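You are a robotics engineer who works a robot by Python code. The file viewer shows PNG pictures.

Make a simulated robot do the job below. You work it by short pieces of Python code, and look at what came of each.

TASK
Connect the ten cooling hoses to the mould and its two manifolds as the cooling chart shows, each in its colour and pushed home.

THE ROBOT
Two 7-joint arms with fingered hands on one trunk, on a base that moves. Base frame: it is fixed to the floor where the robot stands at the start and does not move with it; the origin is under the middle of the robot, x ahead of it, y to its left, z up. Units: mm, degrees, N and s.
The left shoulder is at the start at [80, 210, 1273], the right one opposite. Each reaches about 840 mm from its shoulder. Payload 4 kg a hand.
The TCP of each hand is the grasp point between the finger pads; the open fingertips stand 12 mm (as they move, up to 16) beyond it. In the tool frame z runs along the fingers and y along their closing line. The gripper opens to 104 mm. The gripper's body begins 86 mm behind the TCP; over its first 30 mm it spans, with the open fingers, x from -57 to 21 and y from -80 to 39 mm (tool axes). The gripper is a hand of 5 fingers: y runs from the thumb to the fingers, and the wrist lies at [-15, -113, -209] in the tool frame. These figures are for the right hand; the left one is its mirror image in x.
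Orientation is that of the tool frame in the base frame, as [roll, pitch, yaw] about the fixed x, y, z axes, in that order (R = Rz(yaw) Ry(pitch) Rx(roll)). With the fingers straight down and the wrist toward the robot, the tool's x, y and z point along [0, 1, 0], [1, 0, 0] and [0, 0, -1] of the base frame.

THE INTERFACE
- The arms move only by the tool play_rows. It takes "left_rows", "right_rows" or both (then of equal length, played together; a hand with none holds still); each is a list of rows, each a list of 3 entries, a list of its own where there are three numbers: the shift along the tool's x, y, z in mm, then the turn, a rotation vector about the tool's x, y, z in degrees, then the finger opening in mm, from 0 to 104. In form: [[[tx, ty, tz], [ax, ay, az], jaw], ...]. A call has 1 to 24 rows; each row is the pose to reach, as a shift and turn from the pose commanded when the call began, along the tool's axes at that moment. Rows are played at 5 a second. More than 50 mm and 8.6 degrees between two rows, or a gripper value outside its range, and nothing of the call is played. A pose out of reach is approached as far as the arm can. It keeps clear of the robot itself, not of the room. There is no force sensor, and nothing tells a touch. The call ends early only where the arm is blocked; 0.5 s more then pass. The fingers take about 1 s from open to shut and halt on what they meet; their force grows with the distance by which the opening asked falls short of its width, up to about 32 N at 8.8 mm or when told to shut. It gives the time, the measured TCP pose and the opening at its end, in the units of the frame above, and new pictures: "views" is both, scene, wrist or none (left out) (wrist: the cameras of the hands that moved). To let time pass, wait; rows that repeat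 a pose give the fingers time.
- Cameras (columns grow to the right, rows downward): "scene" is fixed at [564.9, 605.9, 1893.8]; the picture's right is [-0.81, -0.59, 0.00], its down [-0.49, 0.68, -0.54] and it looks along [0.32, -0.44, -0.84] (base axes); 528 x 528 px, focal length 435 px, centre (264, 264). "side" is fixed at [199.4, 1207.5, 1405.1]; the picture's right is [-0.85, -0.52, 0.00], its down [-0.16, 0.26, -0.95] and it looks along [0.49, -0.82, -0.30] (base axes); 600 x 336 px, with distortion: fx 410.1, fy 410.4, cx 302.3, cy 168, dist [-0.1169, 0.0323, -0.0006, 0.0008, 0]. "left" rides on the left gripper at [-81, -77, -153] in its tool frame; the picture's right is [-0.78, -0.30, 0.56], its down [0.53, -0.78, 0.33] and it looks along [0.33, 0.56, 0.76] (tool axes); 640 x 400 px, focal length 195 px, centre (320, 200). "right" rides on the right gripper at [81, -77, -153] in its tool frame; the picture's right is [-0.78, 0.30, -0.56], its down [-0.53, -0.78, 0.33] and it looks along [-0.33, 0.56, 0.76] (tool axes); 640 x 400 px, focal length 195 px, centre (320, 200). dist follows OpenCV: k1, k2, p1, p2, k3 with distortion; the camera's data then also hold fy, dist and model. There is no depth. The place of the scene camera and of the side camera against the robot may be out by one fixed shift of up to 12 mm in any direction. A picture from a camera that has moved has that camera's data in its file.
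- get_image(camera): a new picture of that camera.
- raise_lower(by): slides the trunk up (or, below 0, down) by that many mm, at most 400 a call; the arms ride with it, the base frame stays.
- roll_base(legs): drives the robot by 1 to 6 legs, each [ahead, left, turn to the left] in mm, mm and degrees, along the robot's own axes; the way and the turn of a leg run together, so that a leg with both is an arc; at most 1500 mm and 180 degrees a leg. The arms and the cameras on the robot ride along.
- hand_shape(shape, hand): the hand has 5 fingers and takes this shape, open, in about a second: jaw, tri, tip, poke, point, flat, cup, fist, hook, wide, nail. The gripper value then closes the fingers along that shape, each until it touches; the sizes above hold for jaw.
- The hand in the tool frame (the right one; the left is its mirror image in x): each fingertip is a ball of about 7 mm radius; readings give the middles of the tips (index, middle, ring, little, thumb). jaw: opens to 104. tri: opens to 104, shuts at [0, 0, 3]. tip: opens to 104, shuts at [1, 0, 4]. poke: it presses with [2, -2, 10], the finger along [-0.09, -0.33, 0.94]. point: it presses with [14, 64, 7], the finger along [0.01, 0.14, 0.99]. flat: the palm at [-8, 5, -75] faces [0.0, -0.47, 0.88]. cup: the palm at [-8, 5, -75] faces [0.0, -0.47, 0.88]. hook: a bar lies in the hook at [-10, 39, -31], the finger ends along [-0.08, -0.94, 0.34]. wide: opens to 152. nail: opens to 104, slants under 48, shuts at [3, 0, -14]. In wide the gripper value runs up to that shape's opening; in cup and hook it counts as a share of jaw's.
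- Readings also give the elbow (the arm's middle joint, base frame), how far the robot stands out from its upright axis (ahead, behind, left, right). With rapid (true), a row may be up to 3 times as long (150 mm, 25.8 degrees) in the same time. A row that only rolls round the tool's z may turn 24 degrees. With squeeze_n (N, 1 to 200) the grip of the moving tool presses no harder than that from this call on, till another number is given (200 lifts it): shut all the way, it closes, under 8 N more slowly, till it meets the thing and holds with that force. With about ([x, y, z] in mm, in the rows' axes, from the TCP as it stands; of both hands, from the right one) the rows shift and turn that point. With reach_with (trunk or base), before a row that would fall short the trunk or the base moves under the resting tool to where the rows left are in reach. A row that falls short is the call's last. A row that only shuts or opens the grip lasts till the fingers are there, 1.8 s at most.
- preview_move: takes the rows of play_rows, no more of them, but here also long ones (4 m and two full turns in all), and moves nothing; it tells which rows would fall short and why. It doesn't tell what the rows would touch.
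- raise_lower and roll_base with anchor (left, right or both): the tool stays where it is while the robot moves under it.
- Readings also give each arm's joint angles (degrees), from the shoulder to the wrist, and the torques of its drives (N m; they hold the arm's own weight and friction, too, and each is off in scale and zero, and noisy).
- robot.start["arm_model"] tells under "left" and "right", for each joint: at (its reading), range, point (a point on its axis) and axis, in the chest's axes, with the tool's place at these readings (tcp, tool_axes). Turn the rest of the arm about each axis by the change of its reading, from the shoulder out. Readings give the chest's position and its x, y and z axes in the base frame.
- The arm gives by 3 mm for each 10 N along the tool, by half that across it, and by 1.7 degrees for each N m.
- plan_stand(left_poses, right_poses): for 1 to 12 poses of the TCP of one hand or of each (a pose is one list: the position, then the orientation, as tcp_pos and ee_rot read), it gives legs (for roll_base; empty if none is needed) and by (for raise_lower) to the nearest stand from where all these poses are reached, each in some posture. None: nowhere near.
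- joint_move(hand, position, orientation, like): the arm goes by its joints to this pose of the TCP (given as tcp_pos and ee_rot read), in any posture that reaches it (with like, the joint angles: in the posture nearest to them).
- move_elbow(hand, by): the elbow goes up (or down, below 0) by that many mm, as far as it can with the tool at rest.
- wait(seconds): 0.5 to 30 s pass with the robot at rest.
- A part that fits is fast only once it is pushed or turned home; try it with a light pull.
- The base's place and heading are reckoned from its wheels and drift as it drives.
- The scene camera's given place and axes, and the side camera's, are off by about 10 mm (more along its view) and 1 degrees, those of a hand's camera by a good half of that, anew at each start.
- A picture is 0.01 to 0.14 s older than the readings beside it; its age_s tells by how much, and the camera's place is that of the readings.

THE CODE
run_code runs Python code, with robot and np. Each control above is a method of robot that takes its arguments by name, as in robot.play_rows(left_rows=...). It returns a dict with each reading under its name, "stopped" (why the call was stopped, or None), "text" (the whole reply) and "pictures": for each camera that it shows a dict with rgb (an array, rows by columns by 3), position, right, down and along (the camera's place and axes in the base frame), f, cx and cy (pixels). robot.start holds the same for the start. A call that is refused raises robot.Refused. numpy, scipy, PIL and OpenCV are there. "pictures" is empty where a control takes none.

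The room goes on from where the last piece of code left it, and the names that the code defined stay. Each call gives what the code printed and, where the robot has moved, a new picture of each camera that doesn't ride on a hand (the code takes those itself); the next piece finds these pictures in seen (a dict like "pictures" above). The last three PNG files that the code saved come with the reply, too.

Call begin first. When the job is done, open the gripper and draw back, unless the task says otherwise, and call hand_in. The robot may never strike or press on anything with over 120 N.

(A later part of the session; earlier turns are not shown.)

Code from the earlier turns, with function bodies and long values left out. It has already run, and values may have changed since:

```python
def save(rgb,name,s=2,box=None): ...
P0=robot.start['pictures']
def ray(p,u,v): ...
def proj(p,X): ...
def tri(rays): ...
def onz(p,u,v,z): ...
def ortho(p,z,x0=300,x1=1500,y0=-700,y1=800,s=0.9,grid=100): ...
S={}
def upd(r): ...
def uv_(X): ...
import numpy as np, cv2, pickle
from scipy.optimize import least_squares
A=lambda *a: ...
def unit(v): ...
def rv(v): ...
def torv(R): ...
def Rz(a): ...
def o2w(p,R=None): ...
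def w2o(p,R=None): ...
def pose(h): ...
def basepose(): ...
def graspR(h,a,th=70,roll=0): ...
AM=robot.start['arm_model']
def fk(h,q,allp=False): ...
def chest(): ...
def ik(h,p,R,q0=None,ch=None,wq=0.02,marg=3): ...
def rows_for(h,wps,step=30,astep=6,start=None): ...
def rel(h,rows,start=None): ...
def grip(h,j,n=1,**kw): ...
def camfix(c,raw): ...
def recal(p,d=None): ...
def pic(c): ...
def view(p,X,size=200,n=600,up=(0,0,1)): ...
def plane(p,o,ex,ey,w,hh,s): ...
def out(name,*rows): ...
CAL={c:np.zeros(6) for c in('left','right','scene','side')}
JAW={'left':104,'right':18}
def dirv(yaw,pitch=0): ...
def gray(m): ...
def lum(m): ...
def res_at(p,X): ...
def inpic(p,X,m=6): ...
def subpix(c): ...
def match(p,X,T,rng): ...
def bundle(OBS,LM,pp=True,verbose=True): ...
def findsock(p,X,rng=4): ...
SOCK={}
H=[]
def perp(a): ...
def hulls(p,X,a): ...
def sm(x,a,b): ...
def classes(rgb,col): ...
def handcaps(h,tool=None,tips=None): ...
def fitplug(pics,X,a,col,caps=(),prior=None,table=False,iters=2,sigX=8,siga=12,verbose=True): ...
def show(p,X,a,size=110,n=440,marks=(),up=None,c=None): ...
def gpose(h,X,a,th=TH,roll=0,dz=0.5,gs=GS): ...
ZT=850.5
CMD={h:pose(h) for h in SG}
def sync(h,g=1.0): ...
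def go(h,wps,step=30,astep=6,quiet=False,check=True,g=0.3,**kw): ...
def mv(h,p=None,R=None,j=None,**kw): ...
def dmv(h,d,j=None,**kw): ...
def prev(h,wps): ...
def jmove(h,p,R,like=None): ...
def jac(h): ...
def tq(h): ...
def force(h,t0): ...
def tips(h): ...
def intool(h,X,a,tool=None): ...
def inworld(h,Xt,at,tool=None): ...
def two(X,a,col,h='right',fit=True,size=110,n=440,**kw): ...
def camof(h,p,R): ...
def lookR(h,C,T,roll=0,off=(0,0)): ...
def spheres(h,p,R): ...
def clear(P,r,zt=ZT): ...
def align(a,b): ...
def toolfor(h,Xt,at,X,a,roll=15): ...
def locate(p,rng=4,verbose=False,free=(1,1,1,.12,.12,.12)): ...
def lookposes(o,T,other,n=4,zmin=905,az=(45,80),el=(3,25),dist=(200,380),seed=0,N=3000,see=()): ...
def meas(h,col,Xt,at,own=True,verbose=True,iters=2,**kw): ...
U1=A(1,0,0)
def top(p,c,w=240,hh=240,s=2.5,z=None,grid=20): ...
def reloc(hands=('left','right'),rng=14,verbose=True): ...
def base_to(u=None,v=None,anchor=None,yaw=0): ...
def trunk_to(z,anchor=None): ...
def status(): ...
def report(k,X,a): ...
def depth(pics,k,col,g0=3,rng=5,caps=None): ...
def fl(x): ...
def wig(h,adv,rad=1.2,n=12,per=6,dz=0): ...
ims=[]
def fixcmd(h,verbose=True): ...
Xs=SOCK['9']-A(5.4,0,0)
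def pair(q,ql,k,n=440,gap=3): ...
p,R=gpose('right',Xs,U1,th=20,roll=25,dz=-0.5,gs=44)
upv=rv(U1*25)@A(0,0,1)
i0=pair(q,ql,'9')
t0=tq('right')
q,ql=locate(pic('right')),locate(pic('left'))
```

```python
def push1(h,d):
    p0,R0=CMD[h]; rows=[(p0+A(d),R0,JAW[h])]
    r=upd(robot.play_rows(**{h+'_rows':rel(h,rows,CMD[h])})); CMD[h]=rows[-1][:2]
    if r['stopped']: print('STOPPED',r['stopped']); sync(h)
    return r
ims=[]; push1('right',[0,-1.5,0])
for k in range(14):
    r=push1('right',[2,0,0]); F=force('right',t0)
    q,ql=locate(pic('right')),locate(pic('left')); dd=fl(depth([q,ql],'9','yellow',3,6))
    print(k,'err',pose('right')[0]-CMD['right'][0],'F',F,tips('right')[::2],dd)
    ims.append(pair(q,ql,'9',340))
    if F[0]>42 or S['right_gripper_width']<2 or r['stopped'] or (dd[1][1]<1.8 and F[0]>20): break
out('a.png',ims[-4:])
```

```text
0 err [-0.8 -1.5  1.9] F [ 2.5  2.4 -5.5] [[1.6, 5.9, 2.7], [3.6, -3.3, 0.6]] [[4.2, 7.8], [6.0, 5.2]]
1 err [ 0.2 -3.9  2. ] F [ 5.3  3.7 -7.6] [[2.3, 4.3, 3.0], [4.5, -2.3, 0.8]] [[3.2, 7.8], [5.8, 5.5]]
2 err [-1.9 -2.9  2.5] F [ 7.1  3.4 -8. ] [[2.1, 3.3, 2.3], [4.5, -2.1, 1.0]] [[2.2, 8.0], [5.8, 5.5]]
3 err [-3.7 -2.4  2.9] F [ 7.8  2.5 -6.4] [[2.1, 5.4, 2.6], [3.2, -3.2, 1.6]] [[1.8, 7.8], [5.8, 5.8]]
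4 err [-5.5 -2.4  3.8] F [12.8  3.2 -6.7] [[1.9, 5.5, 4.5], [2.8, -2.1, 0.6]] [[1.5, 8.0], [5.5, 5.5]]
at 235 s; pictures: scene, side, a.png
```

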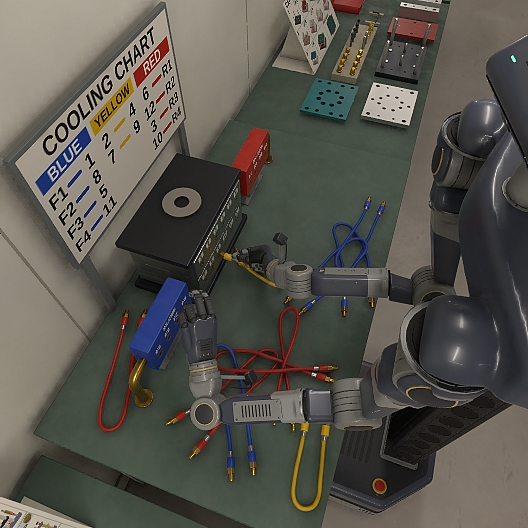

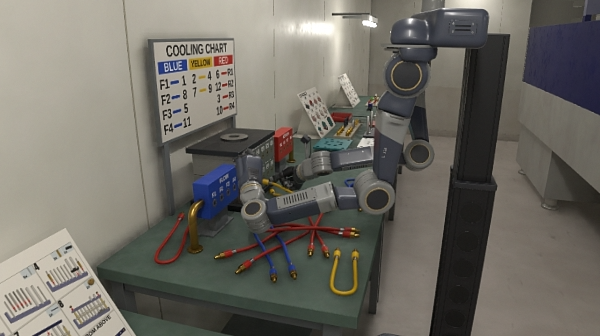

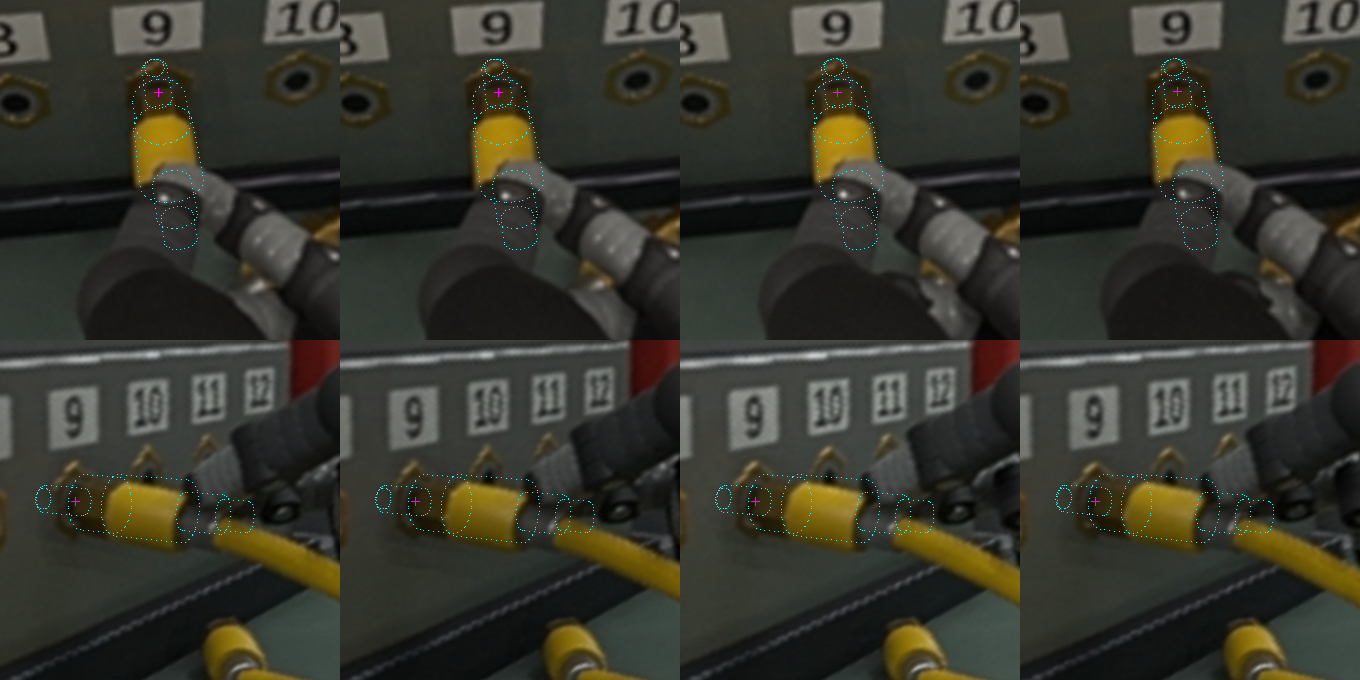

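```python
push1('right',[-6,0,0]); grip('right',26); dmv('right',[-25,-8,30],check=False,step=10)
def ikbest(h,p,R,ch=None,seeds=None):
    res=[]
    for q0 in seeds or [S[h+'_joint angles'],[-20,20,10,90,90,60,0],[-20,20,10,90,-90,-60,120],[-20,20,10,90,-90,60,0],[-20,20,10,90,90,-60,-120]]:
        q,e=ik(h,p,R,q0,ch)
        if e<1:
            lo,hi=A(AM[h]['range']).T; res.append((round(float(np.minimum(q-lo,hi-q).min())),q.round(0).tolist()))
    return res
for th,roll in [(5,0),(5,30),(5,60),(20,45)]:
    p,R=gpose('right',Xs,U1,th=th,roll=roll,gs=42); print(th,roll,round(clear(*spheres('right',p,R)).min()),ikbest('right',p,R))
    p,R=gpose('left',Xs,U1,th=th,roll=roll,gs=42); print('   L',ikbest('left',p,R))
```

```text
right at [ 975.9 -173.   947. ] err [ 1.8  0.2 -0.1] 0.7 w 26.5 q [-107.   37.  110.   90.  -87.  -34.  162.]
5 0 17 [(37, [-40.0, 11.0, -2.0, 53.0, 89.0, 78.0, 22.0]), (3, [94.0, -36.0, -76.0, 53.0, -161.0, -54.0, -139.0]), (3, [104.0, -50.0, -51.0, 53.0, 155.0, -55.0, -120.0])]
   L []
5 30 11 [(48, [-38.0, 6.0, -2.0, 70.0, 108.0, 67.0, 29.0]), (4, [90.0, -47.0, -62.0, 70.0, -160.0, -27.0, -125.0]), (26, [81.0, -29.0, -83.0, 70.0, 68.0, 41.0, 30.0])]
   L [(3, [-63.0, 55.0, 129.0, 5.0, 161.0, -77.0, -122.0]), (3, [-61.0, 51.0, 14.0, 5.0, 95.0, 79.0, 55.0]), (3, [-61.0, 51.0, 17.0, 5.0, 93.0, 79.0, 55.0])]
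5 60 16 [(3, [-93.0, 46.0, 118.0, 83.0, -68.0, -10.0, 169.0]), (36, [-31.0, 0.0, -1.0, 83.0, 128.0, 53.0, 33.0]), (3, [87.0, -46.0, -62.0, 83.0, -68.0, -10.0, 169.0]), (3, [94.0, -56.0, -54.0, 83.0, -161.0, 3.0, -111.0]), (25, [-31.0, 0.0, -2.0, 83.0, -52.0, -53.0, -147.0])]
   L [(3, [-76.0, 69.0, 135.0, 42.0, 161.0, -40.0, -95.0]), (41, [-63.0, 34.0, 12.0, 43.0, 114.0, 67.0, 55.0]), (4, [98.0, -60.0, -69.0, 43.0, -160.0, -40.0, -111.0]), (35, [-34.0, 43.0, -65.0, 43.0, -16.0, -80.0, -109.0])]
20 45 27 [(5, [-102.0, 30.0, 106.0, 87.0, -55.0, -32.0, 154.0]), (27, [-30.0, 0.0, 1.0, 88.0, 137.0, 55.0, 3.0]), (5, [-102.0, 30.0, 105.0, 87.0, -54.0, -32.0, 155.0]), (26, [30.0, 53.0, -121.0, 87.0, -4.0, -78.0, -125.0])]
   L [(29, [-78.0, 37.0, 49.0, 50.0, 100.0, 59.0, 22.0]), (42, [-61.0, 31.0, 11.0, 50.0, 122.0, 69.0, 27.0]), (18, [-86.0, 53.0, 92.0, 50.0, -120.0, -42.0, -154.0]), (33, [-28.0, 43.0, -67.0, 50.0, -12.0, -82.0, -134.0])]
at 238 s; pictures: scene, side
```

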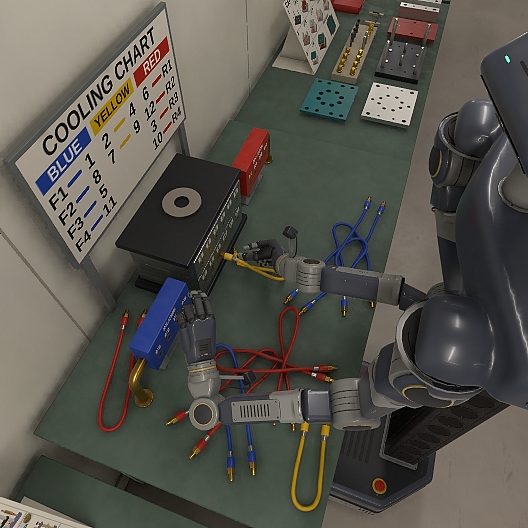

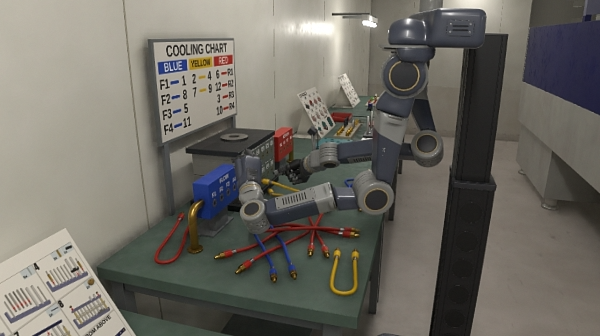

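```python
p,R=gpose('right',Xs,U1,th=5,roll=30,gs=44)
mv('right',[850,-330,1120])
ph=A(860,-320,1120); qq,e=ik('right',ph,R,[-38,6,-2,70,108,67,29]); print(qq.round(0),e)
jmove('right',ph,R,like=qq)
upd(robot.hand_shape(shape='tri',hand='right')); grip('right',22)
upv=rv(U1*30)@A(0,0,1)
mv('right',p+upv*45-A(25,0,0),R); fixcmd('right'); mv('right',p+upv*22-A(5,0,0),R,step=10)
q,ql=fixcmd('right'),locate(pic('left')); print(fl(depth([q,ql],'9','yellow',4)))
out('a.png',pair(q,ql,'9'))
```

```text
right at [ 854.4 -331.8 1120.7] err [ 4.4 -1.8  0.7] 0.5 w 26.5 q [ -57.   97.  144.  144. -152.   56.  165.]
[-36. -33.  10. 136. 126.  68.  -3.] 0.01708966662210095
Traceback (most recent call last):
  File "code51", line 5, in <module>
    jmove('right',ph,R,like=qq)
    ~~~~~^^^^^^^^^^^^^^^^^^^^^^
Refused: it found no way there; nothing moved
at 241 s; pictures: scene, side
```

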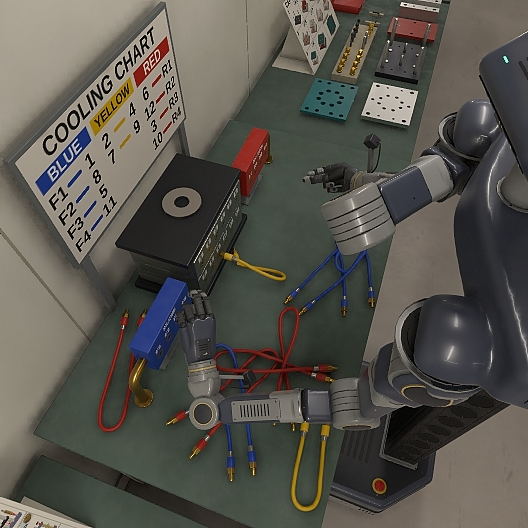

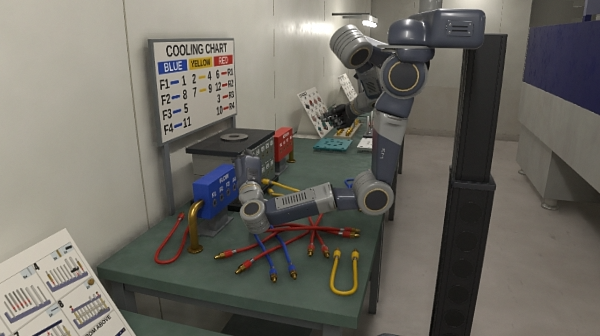

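```python
lib10=r'''
def fkw(h,q):
    cp,cR=chest(); p,R,pts=fk(h,q,True); return cp+cR@(p+A(3.7,0,-1.7)),cR@R,cp+pts@cR.T
def body(h,q):
    p,R,pts=fkw(h,q); P,r=spheres(h,p,R)
    arm=[pts[1]+(pts[3]-pts[1])*t for t in(.5,.75,1)]+[pts[3]+(pts[5]-pts[3])*t for t in(.25,.5,.75)]
    return np.vstack([P,arm]),np.r_[r,[60,60,62,50,45,45]]
def pathclear(h,qs,n=12):
    o='left' if h=='right' else 'right'; Q,rq=body(o,A(S[o+'_joint angles'])); m=[1e9,1e9,1e9]; cp,cR=chest()
    for q0,q1 in zip(qs[:-1],qs[1:]):
        for t in np.linspace(0,1,n):
            P,r=body(h,A(q0)+(A(q1)-A(q0))*t); d=clear(P,r,ZT+25); d[(P[:,0]+r<590)]=999
            L=(P-cp)@cR; tr=np.hypot(np.maximum(0,L[:,0]+20),np.maximum(0,abs(L[:,1])-90))[:-6]-r[:-6]-70
            m=np.minimum(m,[d.min(),(np.linalg.norm(P[:,None]-Q[None],axis=2)-r[:,None]-rq[None]).min(),tr.min()])
    return m
def jpath(h,qs,seg=45):
    q0=A(S[h+'_joint angles'])
    for q1 in qs:
        q1=A(q1); n=int(np.ceil(abs(q1-q0).max()/seg))
        for k in range(1,n+1):
            q=q0+(q1-q0)*k/n; p,R,_=fkw(h,q); jmove(h,p,R,like=q)
        q0=q1
def findpath(h,q1,N=300,seed=0):
    q0=A(S[h+'_joint angles']); q1=A(q1); best=(pathclear(h,[q0,q1],20).min(),[q1]); rng=np.random.default_rng(seed); lo,hi=A(AM[h]['range']).T
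    if best[0]>50: return best
    for k in range(N):
        m=np.clip((q0+q1)/2+rng.normal(size=7)*A(25,25,25,20,20,25,20),lo+5,hi-5); c=pathclear(h,[q0,m,q1],9).min()
        if c>best[0]: best=(c,[m,q1])
        if c>50: break
    return best
'''
exec(lib10)
ph=A(930,-330,1080); qq,e=ik('right',ph,R,[-38,6,-2,70,108,67,29]); print(qq.round(0),e)
c,path=findpath('right',qq); print(c,[x.round(0) for x in path],pathclear('right',[A(S['right_joint angles'])]+path))
q0=A(S['right_joint angles'])
for q1 in path:
    for t in np.linspace(0,1,5): print(fkw('right',q0+(q1-q0)*t)[0],fkw('right',q0+(q1-q0)*t)[2][3])
    q0=q1
```

```text
[-32. -19.  18. 121. 132.  58. -10.] 0.019428488198295724
91.80014774229676 [array([-32., -19.,  18., 121., 132.,  58., -10.])] [ 91.4 114.8 114.8]
[ 854.9 -332.  1118.3] [ 698.6   -5.9 1384.1]
[ 788.1 -427.5 1440. ] [ 711.4  -30.5 1225.5]
[ 632.5 -366.8 1496.9] [ 666.8 -114.9 1094.8]
[ 755.3 -463.  1413.8] [ 568.4 -223.3 1031.6]
[ 933.7 -330.  1078.3] [ 444.7 -315.4 1052. ]
at 241 s; pictures: none, as the robot has not moved
```

```python
jpath('right',path,seg=50)
upd(robot.hand_shape(shape='tri',hand='right')); grip('right',22)
p,R=gpose('right',Xs,U1,th=5,roll=30,gs=44)
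upv=rv(U1*30)@A(0,0,1)
mv('right',p+upv*45-A(25,0,0),R); fixcmd('right'); mv('right',p+upv*26-A(5,0,0),R,step=10)
q,ql=fixcmd('right'),locate(pic('left')); print(fl(depth([q,ql],'9','yellow',4))); status()
out('a.png',pair(q,ql,'9'))
```

```text
Traceback (most recent call last):
  File "code53", line 2, in <module>
    jpath('right',path,seg=50)
    ~~~~~^^^^^^^^^^^^^^^^^^^^^
Refused: it found no way there; nothing moved
at 241 s; pictures: scene, side
```

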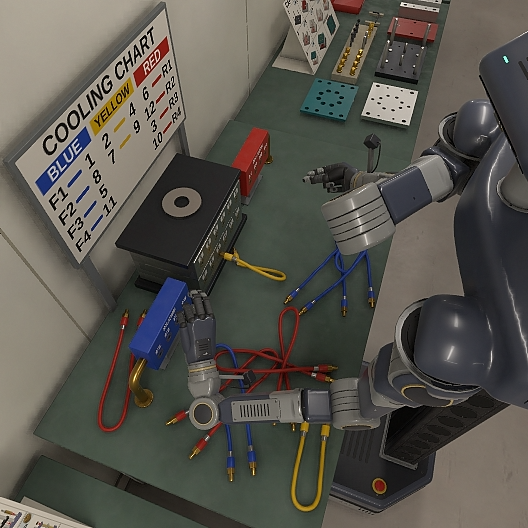

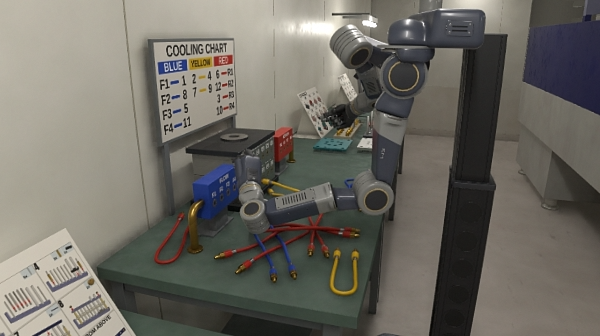

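```python
mv('right',[930,-480,1100]); status()
r=upd(robot.move_elbow(hand='right',by=-200)); print(r['stopped']); status()
```

```text
PREVIEW right right hand would fall short: row 1 (row 1: joint 5 at its end (1 is at the shoulder); short by 116.0 mm and 1.0 degrees; another posture of the arm reaches the last pose; with reach_with the robot looks for a place from which the rows are in reach)
right fingertips at the last pose, as now bent (base frame): [[1032.0, -233.0, 1090.0], [979.0, -229.0, 1109.0], [963.0, -225.0, 1099.0], [952.0, -222.0, 1092.0], [1021.0, -198.0, 1107.0]]
Traceback (most recent call last):
  File "code54", line 2, in <module>
    mv('right',[930,-480,1100]); status()
    ~~^^^^^^^^^^^^^^^^^^^^^^^^^
RuntimeError: not in reach
at 241 s; pictures: scene, side
```

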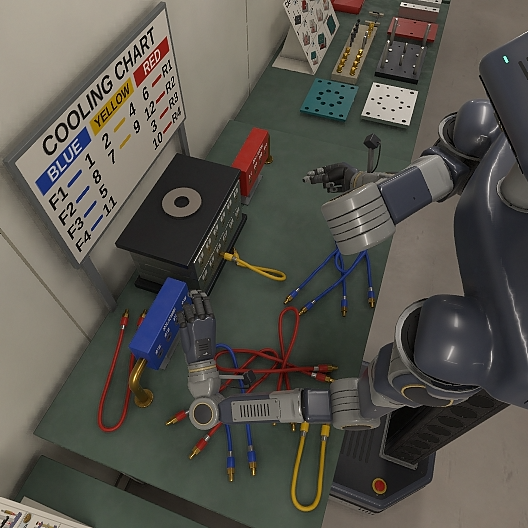

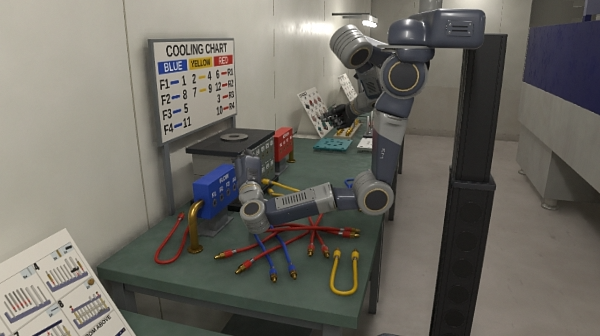

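```python
q0=A(S['right_joint angles'])
for q1 in ([-55,90,132,128,-140,56,155],[-60,80,120,120,-120,56,140],[-57,97,140,125,-150,56,160]):
    print(q1,pathclear('right',[q0,A(q1)]),fkw('right',A(q1))[0])
for q1 in ([-55,90,132,128,-140,56,155],[-57,97,140,125,-150,56,160]):
    if pathclear('right',[q0,A(q1)]).min()>40:
        try: jpath('right',[q1]); break
        except robot.Refused as e: print('refused',e)
status()
```

```text
[-55, 90, 132, 128, -140, 56, 155] [120.  141.9 114.8] [ 957.7 -339.6 1172.8]
[-60, 80, 120, 120, -120, 56, 140] [144.8  90.  114.8] [ 998.6 -317.3 1265.3]
[-57, 97, 140, 125, -150, 56, 160] [ 72.6 162.2 114.8] [ 966.3 -251.5 1117. ]
right jmove None [ 958.7 -340.6 1173. ] err [ 1.  -1.   0.2] 0.3 q [ -55.   90.  132.  128. -140.   56.  154.]
right [ 958.7 -340.6 1173. ] q [ -55.   90.  132.  128. -140.   56.  154.] elbow [ 711.9   -7.3 1342.3]
left [1006.7   52.4 1035.1] q [   2.   15.   19.   61.  112.  -85. -128.] elbow [ 608.4  155.1 1035.2]
at 242 s; pictures: scene, side
```

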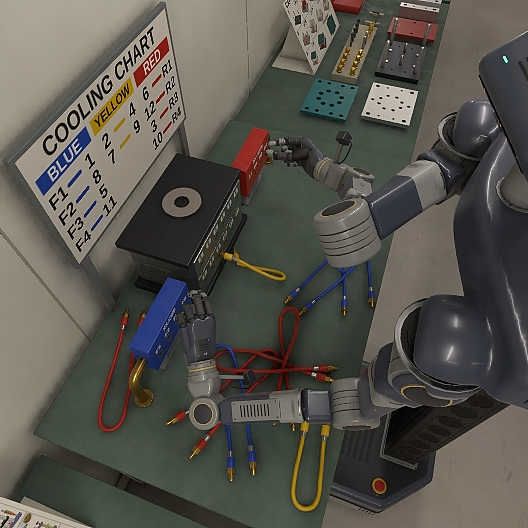

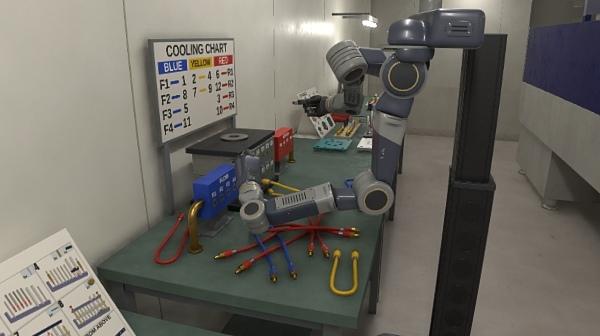

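```python
q0=A(S['right_joint angles']); mid=A(-35,45,70,110,0,50,75)
print(pathclear('right',[q0,mid,qq]),pathclear('right',[q0,qq]))
for a_,b_ in((q0,mid),(mid,qq)):
    for t in np.linspace(0,1,4): print(fkw('right',a_+(b_-a_)*t)[0])
if pathclear('right',[q0,mid,qq]).min()>45: jpath('right',[mid,qq],seg=25)
status()
```

```text
[ 91.6 131.5 170.6] [ 91.8 115.5 170.6]
[ 958.8 -340.2 1173.6]
[ 909.7 -439.6 1374.8]
[ 809.7 -441.4 1472.4]
[ 780.8 -462.1 1464.4]
[ 780.8 -462.1 1464.4]
[ 803.4 -472.5 1414.2]
[ 904.9 -450.6 1294. ]
[ 934.  -330.2 1078.3]
right jmove None [ 949.1 -410.1 1281.1] err [-0.5 -0.9  0.7] 0.2 q [ -52.   80.  121.  125. -116.   54.  143.]
right jmove None [ 911.3 -441.  1374.2] err [ 1.9 -1.  -0. ] 0.3 q [-49.  72. 110. 122. -91.  51. 128.]
right jmove None [ 858.3 -446.1 1441.2] err [ 0.8 -0.3  1.2] 0.1 q [-44.  67. 101. 118. -69.  53. 115.]
right jmove None [ 810.2 -443.6 1472.5] err [ 0.3 -0.3  0. ] 0.3 q [-35.  93. 111. 116. -76.  82. 119.]
right jmove None [ 782.2 -446.6 1477.7] err [ 0.7 -0.3  0.3] 0.3 q [-33.  99. 112. 113. -69.  86. 122.]
right jmove None [ 782.9 -461.  1463.5] err [ 1.1  1.3 -0.3] 0.1 q [-34.  98. 111. 110. -64.  81. 125.]
right jmove None [ 781.2 -464.7 1442.3] err [ 0.8 -0.   0.1] 0.4 q [-40.  93. 110. 111. -57.  72. 126.]
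right jmove None [ 804.7 -470.9 1414.7] err [1.2 1.3 0.2] 0.2 q [-46.  88. 109. 114. -54.  60. 126.]
right jmove None [ 850.8 -472.3 1362.9] err [-0.6 -0.4 -0.4] 0.2 q [-50.  88. 116. 116. 116. -52. -47.]
right jmove None [ 905.6 -449.7 1289.6] err [-0.8  0.7 -0.4] 0.4 q [-56.  83. 121. 117. 104. -40. -39.]
right jmove None [ 942.1 -401.3 1190.9] err [-0.8  1.   0.3] 0.2 q [-69.  70. 124. 118.  82. -23. -19.]
right jmove None [ 934.2 -329.2 1080.4] err [-0.7  0.7  1.1] 0.2 q [-31. -18.  17. 121. 132.  58. -11.]
right [ 934.2 -329.2 1080.4] q [-31. -18.  17. 121. 132.  58. -11.] elbow [ 445.1 -309.5 1049.6]
left [1007.1   51.5 1035.1] q [   2.   15.   18.   60.  112.  -85. -128.] elbow [ 606.8  156.4 1037.1]
at 263 s; pictures: scene, side
```

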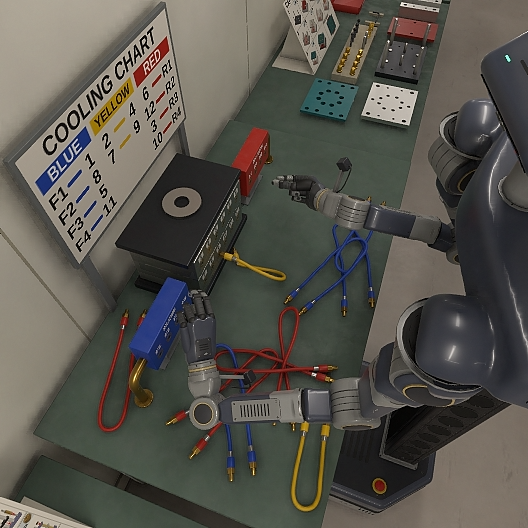

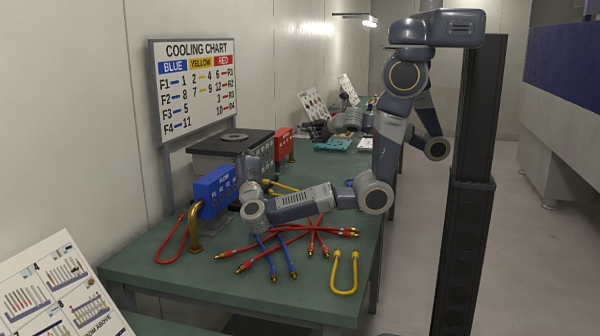

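```python
upd(robot.hand_shape(shape='tri',hand='right')); grip('right',22)
p,R=gpose('right',Xs,U1,th=5,roll=30,gs=45,dz=0); p=p-R[:,1]*1.5
upv=rv(U1*30)@A(0,0,1)
mv('right',p+upv*50-A(25,0,0),R); fixcmd('right'); mv('right',p+upv*28-A(3,0,0),R,step=10); fixcmd('right')
mv('right',p,R,step=7,g=0); fixcmd('right'); mv('right',p,R,g=0)
q,ql=locate(pic('right')),locate(pic('left')); print(q['tool'][0]-p,fl(depth([q,ql],'9','yellow',4))); status()
i0=pair(q,ql,'9'); t0=tq('right'); grip('right',7,n=2,squeeze_n=200); print(tips('right'),S['right_gripper_width'],force('right',t0))
q,ql=locate(pic('right')),locate(pic('left'))
out('a.png',[i0,pair(q,ql,'9')])
```

```text
right at [ 970.3 -188.4  963.1] err [ 1.5 -1.3  2.3] 0.2 w 21.5 q [-38.  -2.  -0.  87. 111.  70.  20.]
true-cmd [2.  1.3 3. ] labels 13
right at [ 988.2 -178.2  938.2] err [-2.6 -2.1 -3.6] 0.3 w 21.5 q [-38.   2.  -0.  78. 109.  67.  25.]
true-cmd [-2.7  0.8 -2.5] labels 14
right at [ 995.3 -164.3  918.8] err [ 1.5 -2.2  1.3] 0.2 w 21.5 q [-39.   5.  -1.  71. 107.  67.  29.]
true-cmd [ 1.6 -0.8  1.7] labels 13
right at [ 995.1 -162.9  914.8] err [ 1.2 -0.8 -2.7] 0.1 w 21.9 q [-39.   5.  -1.  71. 108.  67.  29.]
[ 1.8  0.4 -2.7] [[8.8, 8.8], [-0.8, 5.5]]
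right [ 995.1 -162.9  914.8] q [-39.   5.  -1.  71. 108.  67.  29.] elbow [ 554.3 -254.7 1031.5]
left [1006.9   51.7 1035. ] q [   2.   15.   18.   60.  112.  -85. -128.] elbow [ 608.   157.2 1035.9]
[[7.3, 5.2, 3.5], [-9.2, 11.9, 4.2], [1.2, -9.2, 2.5]] 6.9 [-2.5  0.1  1.2]
at 273 s; pictures: scene, side, a.png
```

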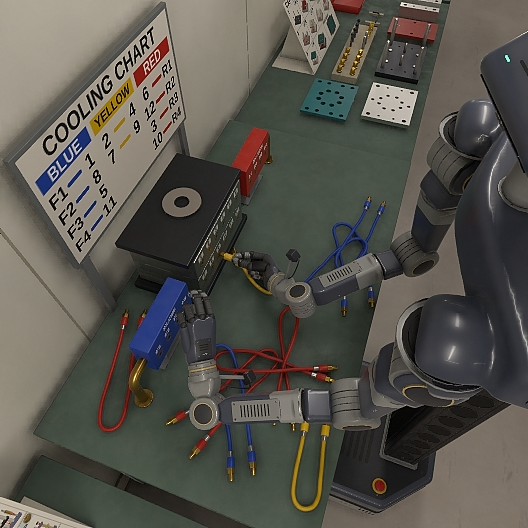

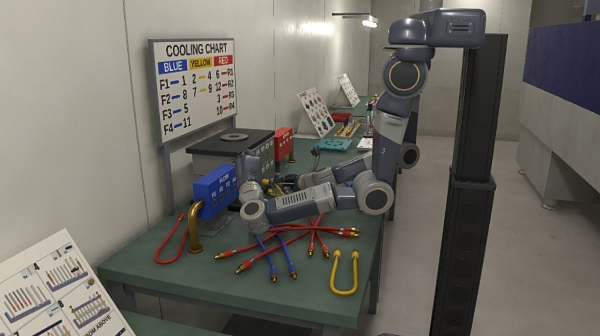

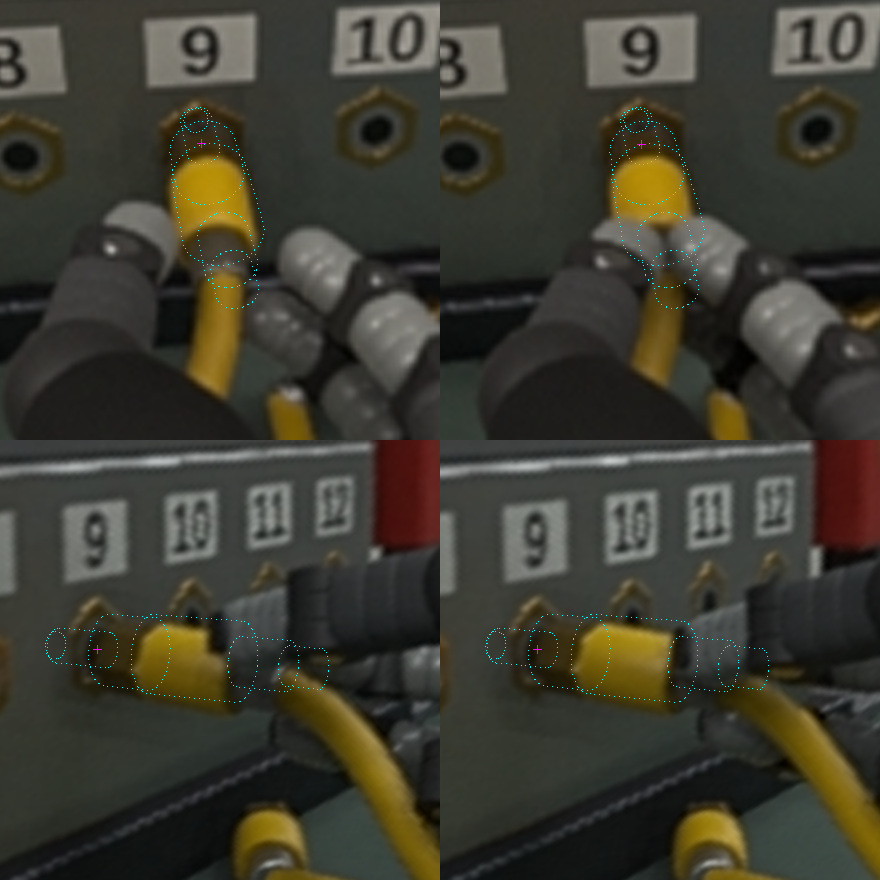

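```python
ims=[]; push1('right',[0,0,2.5])
for k in range(14):
    r=push1('right',[2,0,0]); F=force('right',t0)
    q,ql=locate(pic('right')),locate(pic('left')); dd=fl(depth([ql],'9','yellow',3,6))
    print(k,'true-cmd',q['tool'][0]-CMD['right'][0],'F',F,tips('right'),dd)
    ims.append(pair(q,ql,'9',340))
    if F[0]>42 or r['stopped'] or (dd[0][1]<1.8 and F[0]>20) or abs(F[1:]).max()>8: break
out('a.png',ims[-4:])
```

```text
0 true-cmd [-0.7 -0.8 -2.2] F [ 4.2 -0.   3.7] [[8.7, 9.6, 4.3], [-9.6, 10.6, 3.8], [-0.2, -11.5, 2.8]] [[3.2, 4.8]]
1 true-cmd [-0.8  1.5 -1.1] F [ 4.8 -0.4  3.8] [[8.7, 9.6, 4.3], [-9.6, 10.6, 3.8], [-0.2, -11.5, 2.8]] [[3.2, 4.8]]
2 true-cmd [-3.6 -0.6 -4.4] F [ 6.6 -0.6  5.3] [[8.7, 9.6, 4.3], [-9.6, 10.6, 3.8], [0.7, -10.4, 2.5]] [[0.8, 4.5]]
3 true-cmd [-3.9  0.1 -4. ] F [10.7 -0.1  4.6] [[8.7, 9.6, 4.3], [-9.5, 10.0, 3.7], [0.1, -11.7, 3.6]] [[-1.8, 4.5]]
4 true-cmd [-7.1  0.2 -4.8] F [13.   0.4  3.8] [[8.7, 9.6, 4.3], [-8.5, 9.9, 3.2], [0.1, -11.7, 3.6]] [[-1.5, 4.5]]
5 true-cmd [-7.2  0.3 -2.2] F [13.6  0.6  5. ] [[8.7, 9.6, 4.3], [-9.3, 9.9, 3.3], [0.1, -11.7, 3.6]] [[-2.8, 4.2]]
6 true-cmd [-8.5  0.3 -2.4] F [16.3  0.2  4.8] [[8.7, 9.6, 4.3], [-8.8, 9.2, 2.3], [0.1, -11.7, 3.6]] [[-2.8, 3.8]]
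7 true-cmd [-8.2 -0.7 -2.7] F [14.9 -0.6  5.3] [[8.7, 9.6, 4.3], [-8.4, 8.3, 2.4], [0.1, -11.7, 3.6]] [[-2.8, 3.5]]
8 true-cmd [-8.8 -1.8 -4.5] F [19.1 -0.3  4.8] [[8.7, 9.6, 4.3], [-8.4, 8.3, 2.4], [0.1, -11.7, 3.6]] [[-2.8, 3.5]]
9 true-cmd [-10.3  -2.   -4.7] F [19.8  0.1  5.7] [[8.7, 9.6, 4.3], [-8.4, 8.3, 2.4], [0.1, -11.7, 3.6]] [[2.2, 2.8]]
10 true-cmd [-7.8 -1.  -2.1] F [15.3  0.5  5.6] [[8.7, 9.6, 4.3], [-8.4, 8.3, 2.4], [1.0, -13.3, 4.1]] [[-0.5, -0.5]]
11 true-cmd [-9.4 -1.1 -2.2] F [22.7  0.2  3.9] [[8.7, 9.6, 4.3], [-8.4, 8.3, 2.4], [1.0, -13.3, 4.1]] [[-1.0, -0.8]]
at 280 s; pictures: scene, side, a.png
```

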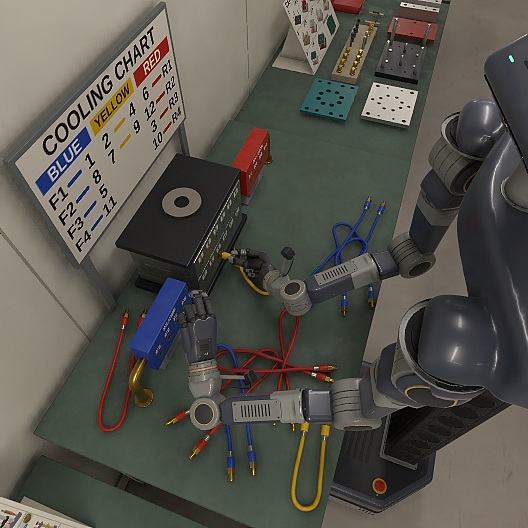

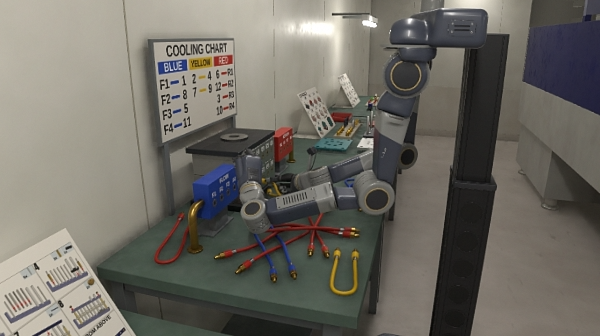

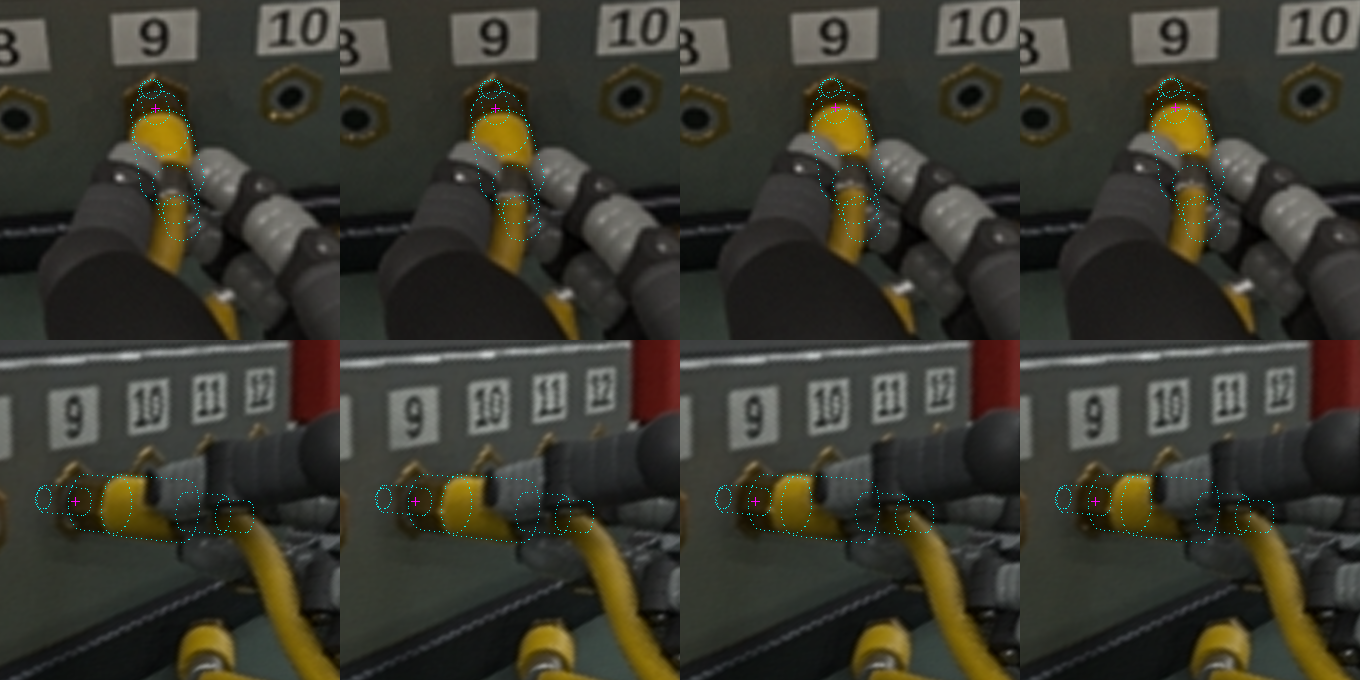

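```python
push1('right',[-9,0,-1.5]); t1=tq('right'); grip('right',0,squeeze_n=20); print(force('right',t0))
for k in range(7):
    r=push1('right',[-1.7,0,0]); F=force('right',t0)
    q,ql=locate(pic('right')),locate(pic('left')); dd=fl(depth([ql],'9','yellow',1,5))
    print(k,'true-cmd',q['tool'][0]-CMD['right'][0],'F',F,tips('right'),dd)
    if F[0]<-13 or dd[0][1]>1.5: break
push1('right',[6,0,0]); grip('right',26); dmv('right',upv*35-A(15,0,0),step=10)
q,ql=locate(pic('right')),locate(pic('left')); print(fl(depth([q,ql],'9','yellow',1,5)))
out('a.png',pair(q,ql,'9',gap=0))
```

```text
[7.9 0.8 2.2]
0 true-cmd [-2.5 -0.4 -1.9] F [1.4 0.2 4.1] [[9.1, 4.4, 3.3], [-10.6, 8.4, 3.4], [2.0, -9.9, 2.7]] [[-1.2, -0.8]]
1 true-cmd [-0.  -2.  -1.8] F [-2.5  0.9  4.6] [[9.1, 4.4, 3.3], [-10.6, 8.4, 3.4], [2.0, -9.9, 2.7]] [[-1.2, -0.2]]
2 true-cmd [ 1.4 -1.2  0.4] F [-1.   1.9  1.5] [[7.7, 5.8, 3.0], [-10.6, 8.4, 3.4], [2.0, -9.9, 2.7]] [[-1.8, -0.5]]
3 true-cmd [ 4.  -0.9  0.9] F [-8.   1.9  2. ] [[8.3, 5.5, 3.8], [-10.6, 8.4, 3.4], [1.2, -7.6, 2.9]] [[-0.5, -0.2]]
4 true-cmd [ 4.   0.2 -0.4] F [-9.1  2.1  1.6] [[8.0, 7.1, 4.2], [-10.6, 8.4, 3.4], [1.2, -7.6, 2.9]] [[-1.0, -0.8]]
5 true-cmd [ 5.6  0.2 -1.3] F [-13.1   1.3   6.3] [[8.0, 7.1, 4.2], [-6.6, 8.8, 3.8], [2.8, -9.3, 2.8]] [[-1.2, -0.8]]
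right at [ 988.8 -181.5  948.4] err [-0.9 -1.9 -0.4] 0.1 w 25.5 q [-37.   2.   0.  81. 110.  67.  22.]
[[3.0, 4.8], [1.2, 0.8]]
at 288 s; pictures: scene, side, a.png
```

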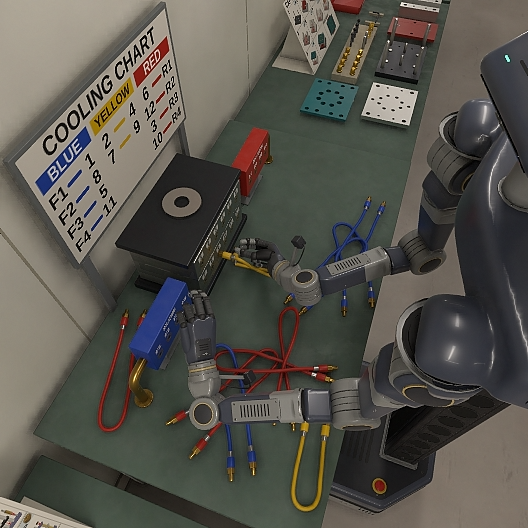

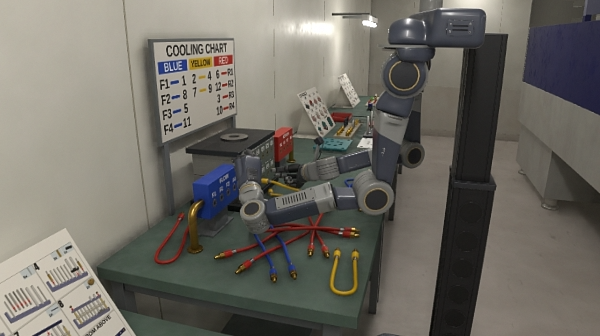

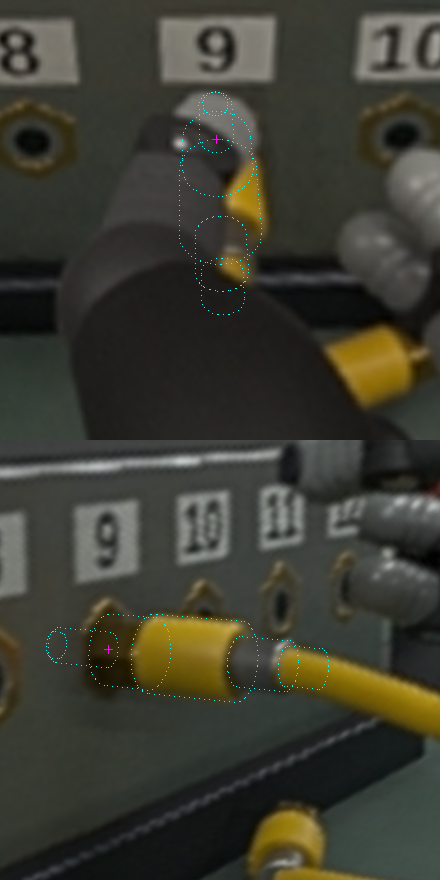

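```python
sc0=camfix('scene',P0['scene']); pts=[];uvs=[]
for X,uv in [((647.5,142.8,860),(150+1065/6,290+745/6)),((694.5,149,860),(150+945/6,290+718/6)),((711.6,206.5,860),(150+862/6,290+846/6)),((746.6,-518,860),(250+615/6,140+382/6)),((794,-521.8,860),(250+525/6,140+362/6)),
             (SOCK['F1'],(150+58/6,290+385/6)),(SOCK['F2'],(150+110/6,290+283/6)),(SOCK['F3'],(150+160/6,290+186/6)),(SOCK['F4'],(150+209/6,290+93/6)),(SOCK['R3'],(250+66/6,140+132/6)),(SOCK['R4'],(250+93/6,140+80/6)),(SOCK['R2'],(250+35/6,140+188/6))]:
    pts.append(A(X)); uvs.append(A(uv)-.5)
s=least_squares(lambda d:np.r_[((proj(recal(sc0,d),A(pts))-A(uvs))/.5).ravel(),d/A(14,14,20,1,1,1)],np.zeros(6),loss='soft_l1'); print(s.x,(s.fun[:-6]*.5).round(1))
CAL['scene']=s.x
dmv('right',[-40,-60,90],step=25)
p=A(950,-480,1130); R=graspR('right',dirv(10),30,10); mv('right',p,R); print(ikbest('right',p,R))
def smap(name='a.png',c=(930,-180),w=1250,hh=720,s=1.1):
    out(name,top(pic('scene'),c,w,hh,s,grid=50))
smap()
```

```text
[ 15.6  16.1 -17.    1.1  -0.1   0.9] [ 0.   0.4 -0.1  0.5 -0.6  0.7 -0.4 -0.   0.4 -1.2  0.3 -0.8  0.4 -0.4  0.4 -0.2  0.2  0.1 -0.5  0.2 -0.1 -0.4 -0.3  0.3]
right at [ 948.6 -240.9 1038.3] err [-0.8 -0.8 -0.4] 0.1 w 25.5 q [-34. -10.   2. 108. 117.  68.   4.]
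PREVIEW right right hand would fall short: row 1 (row 1: joint 5 at its end (1 is at the shoulder); short by 101.0 mm and 14.0 degrees; another posture of the arm reaches the last pose; with reach_with the robot looks for a place from which the rows are in reach)
right fingertips at the last pose, as now bent (base frame): [[1058.0, -228.0, 1130.0], [1050.0, -229.0, 1116.0], [985.0, -233.0, 1135.0], [974.0, -236.0, 1130.0], [1036.0, -193.0, 1131.0]]
Traceback (most recent call last):
  File "code60", line 9, in <module>
    p=A(950,-480,1130); R=graspR('right',dirv(10),30,10); mv('right',p,R); print(ikbest('right',p,R))
                                                          ~~^^^^^^^^^^^^^
RuntimeError: not in reach
at 290 s; pictures: scene, side
```

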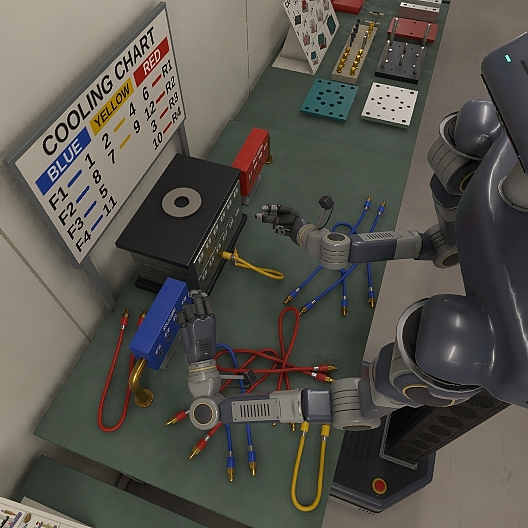

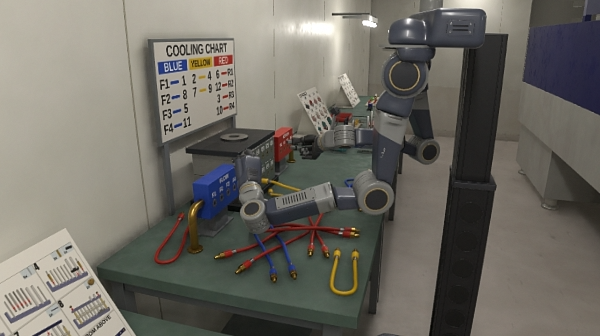

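```python
def smap(name='a.png',c=(930,-180),w=1250,hh=720,s=1.1):
    out(name,top(pic('scene'),c,w,hh,s,grid=50))
q0=A(S['right_joint angles'])
way=[A(-25,-10,0,125,105,30,0),A(-15,-10,0,125,60,8,30),A(-15,-10,0,125,20,-25,70),A(-10,0,10,120,0,-70,80)]
print(pathclear('right',[q0]+way),[fkw('right',x)[0] for x in way])
jpath('right',way,seg=60)
```

```text
[ 46.6 158.5 158.1] [array([ 946.2, -174.8, 1268.6]), array([ 927.7, -154.1, 1310.8]), array([ 937.4,  -86.7, 1201.8]), array([ 965.8, -224.8, 1052.2])]
right jmove None [ 947.  -175.1 1270.5] err [ 0.8 -0.3  1.9] 0.4 q [-24. -10.  -1. 125. 106.  30.  -1.]
right jmove None [ 927.6 -154.2 1311.4] err [-0.  -0.1  0.3] 0.3 q [-18. -10.   3. 125.  60.   8.  30.]
right jmove None [ 936.8  -86.3 1202.2] err [-0.6  0.5  0.5] 0.3 q [-13. -10.  -2. 125.  20. -25.  69.]
right jmove None [ 965.8 -224.2 1053. ] err [0.  0.6 0.5] 0.4 q [ -4.  -0.   5. 120.   1. -70.  80.]
at 296 s; pictures: scene, side
```

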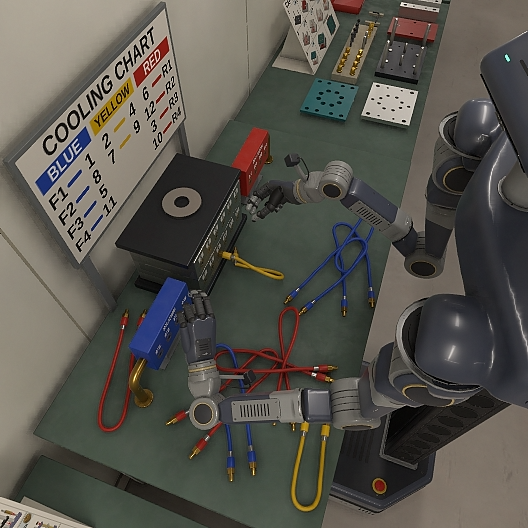

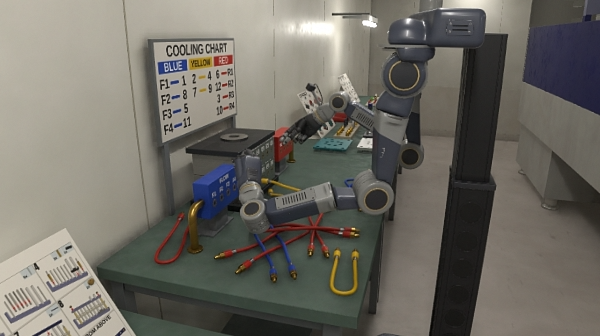

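```python
for a,b in [((335,43),(349,163)),((154,140),(188,320)),((483,299),None),((313,317),None)]:
    if b: print(tri([ray(H[0],a[0]/2,a[1]/2),ray(H[1],b[0]/2,b[1]/2)]))
    else: print(onz(H[0],a[0]/2,a[1]/2,850))
dmv('right',[-40,-130,40])
q0=A(S['left_joint angles'])
way=[A(5,0,10,100,112,-60,-120),A(5,-15,0,125,100,-10,-100),A(5,-15,0,125,20,10,-20),A(5,-10,0,110,-40,50,35)]
print(pathclear('left',[q0]+way),[fkw('left',x)[0] for x in way])
if pathclear('left',[q0]+way).min()>20: jpath('left',way,seg=90)
smap()
```

```text
(array([1222.6,  535.7, 1024.2]), [1.2, 1.2])
(array([1226.4,  960.2, 1025.1]), [1.4, 1.4])
[1008.5  435.8  850. ]
[1013.8  778.2  850. ]
right at [ 924.1 -357.5 1090.3] err [-1.7 -3.  -2.4] 0.4 w 25.5 q [ 14.   7.  22. 123.  25. -87.  52.]
[ 25.8 289.3 189.9] [array([ 976.7,   63.4, 1161. ]), array([ 960.5,  138.4, 1217.5]), array([ 952.8,  192.2, 1250.3]), array([ 928.9,   58.2, 1242.8])]
left jmove None [ 976.6   63.5 1160.7] err [-0.1  0.1 -0.3] 0.4 q [  -2.    0.   17.  100.  112.  -60. -120.]
left jmove None [ 960.1  137.7 1218.3] err [ 0.1 -0.7  0.6] 0.3 q [  5. -15.   0. 125.  99. -10. -99.]
left jmove None [ 952.5  193.4 1250.5] err [ 0.3  1.6 -0.4] 0.3 q [  5. -15.  -0. 124.  23.  10. -23.]
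left jmove None [ 928.5   57.1 1244.5] err [ 0.2 -0.7  0.7] 0.3 q [  2. -10.   2. 110. -39.  50.  34.]
at 307 s; pictures: scene, side, a.png
```

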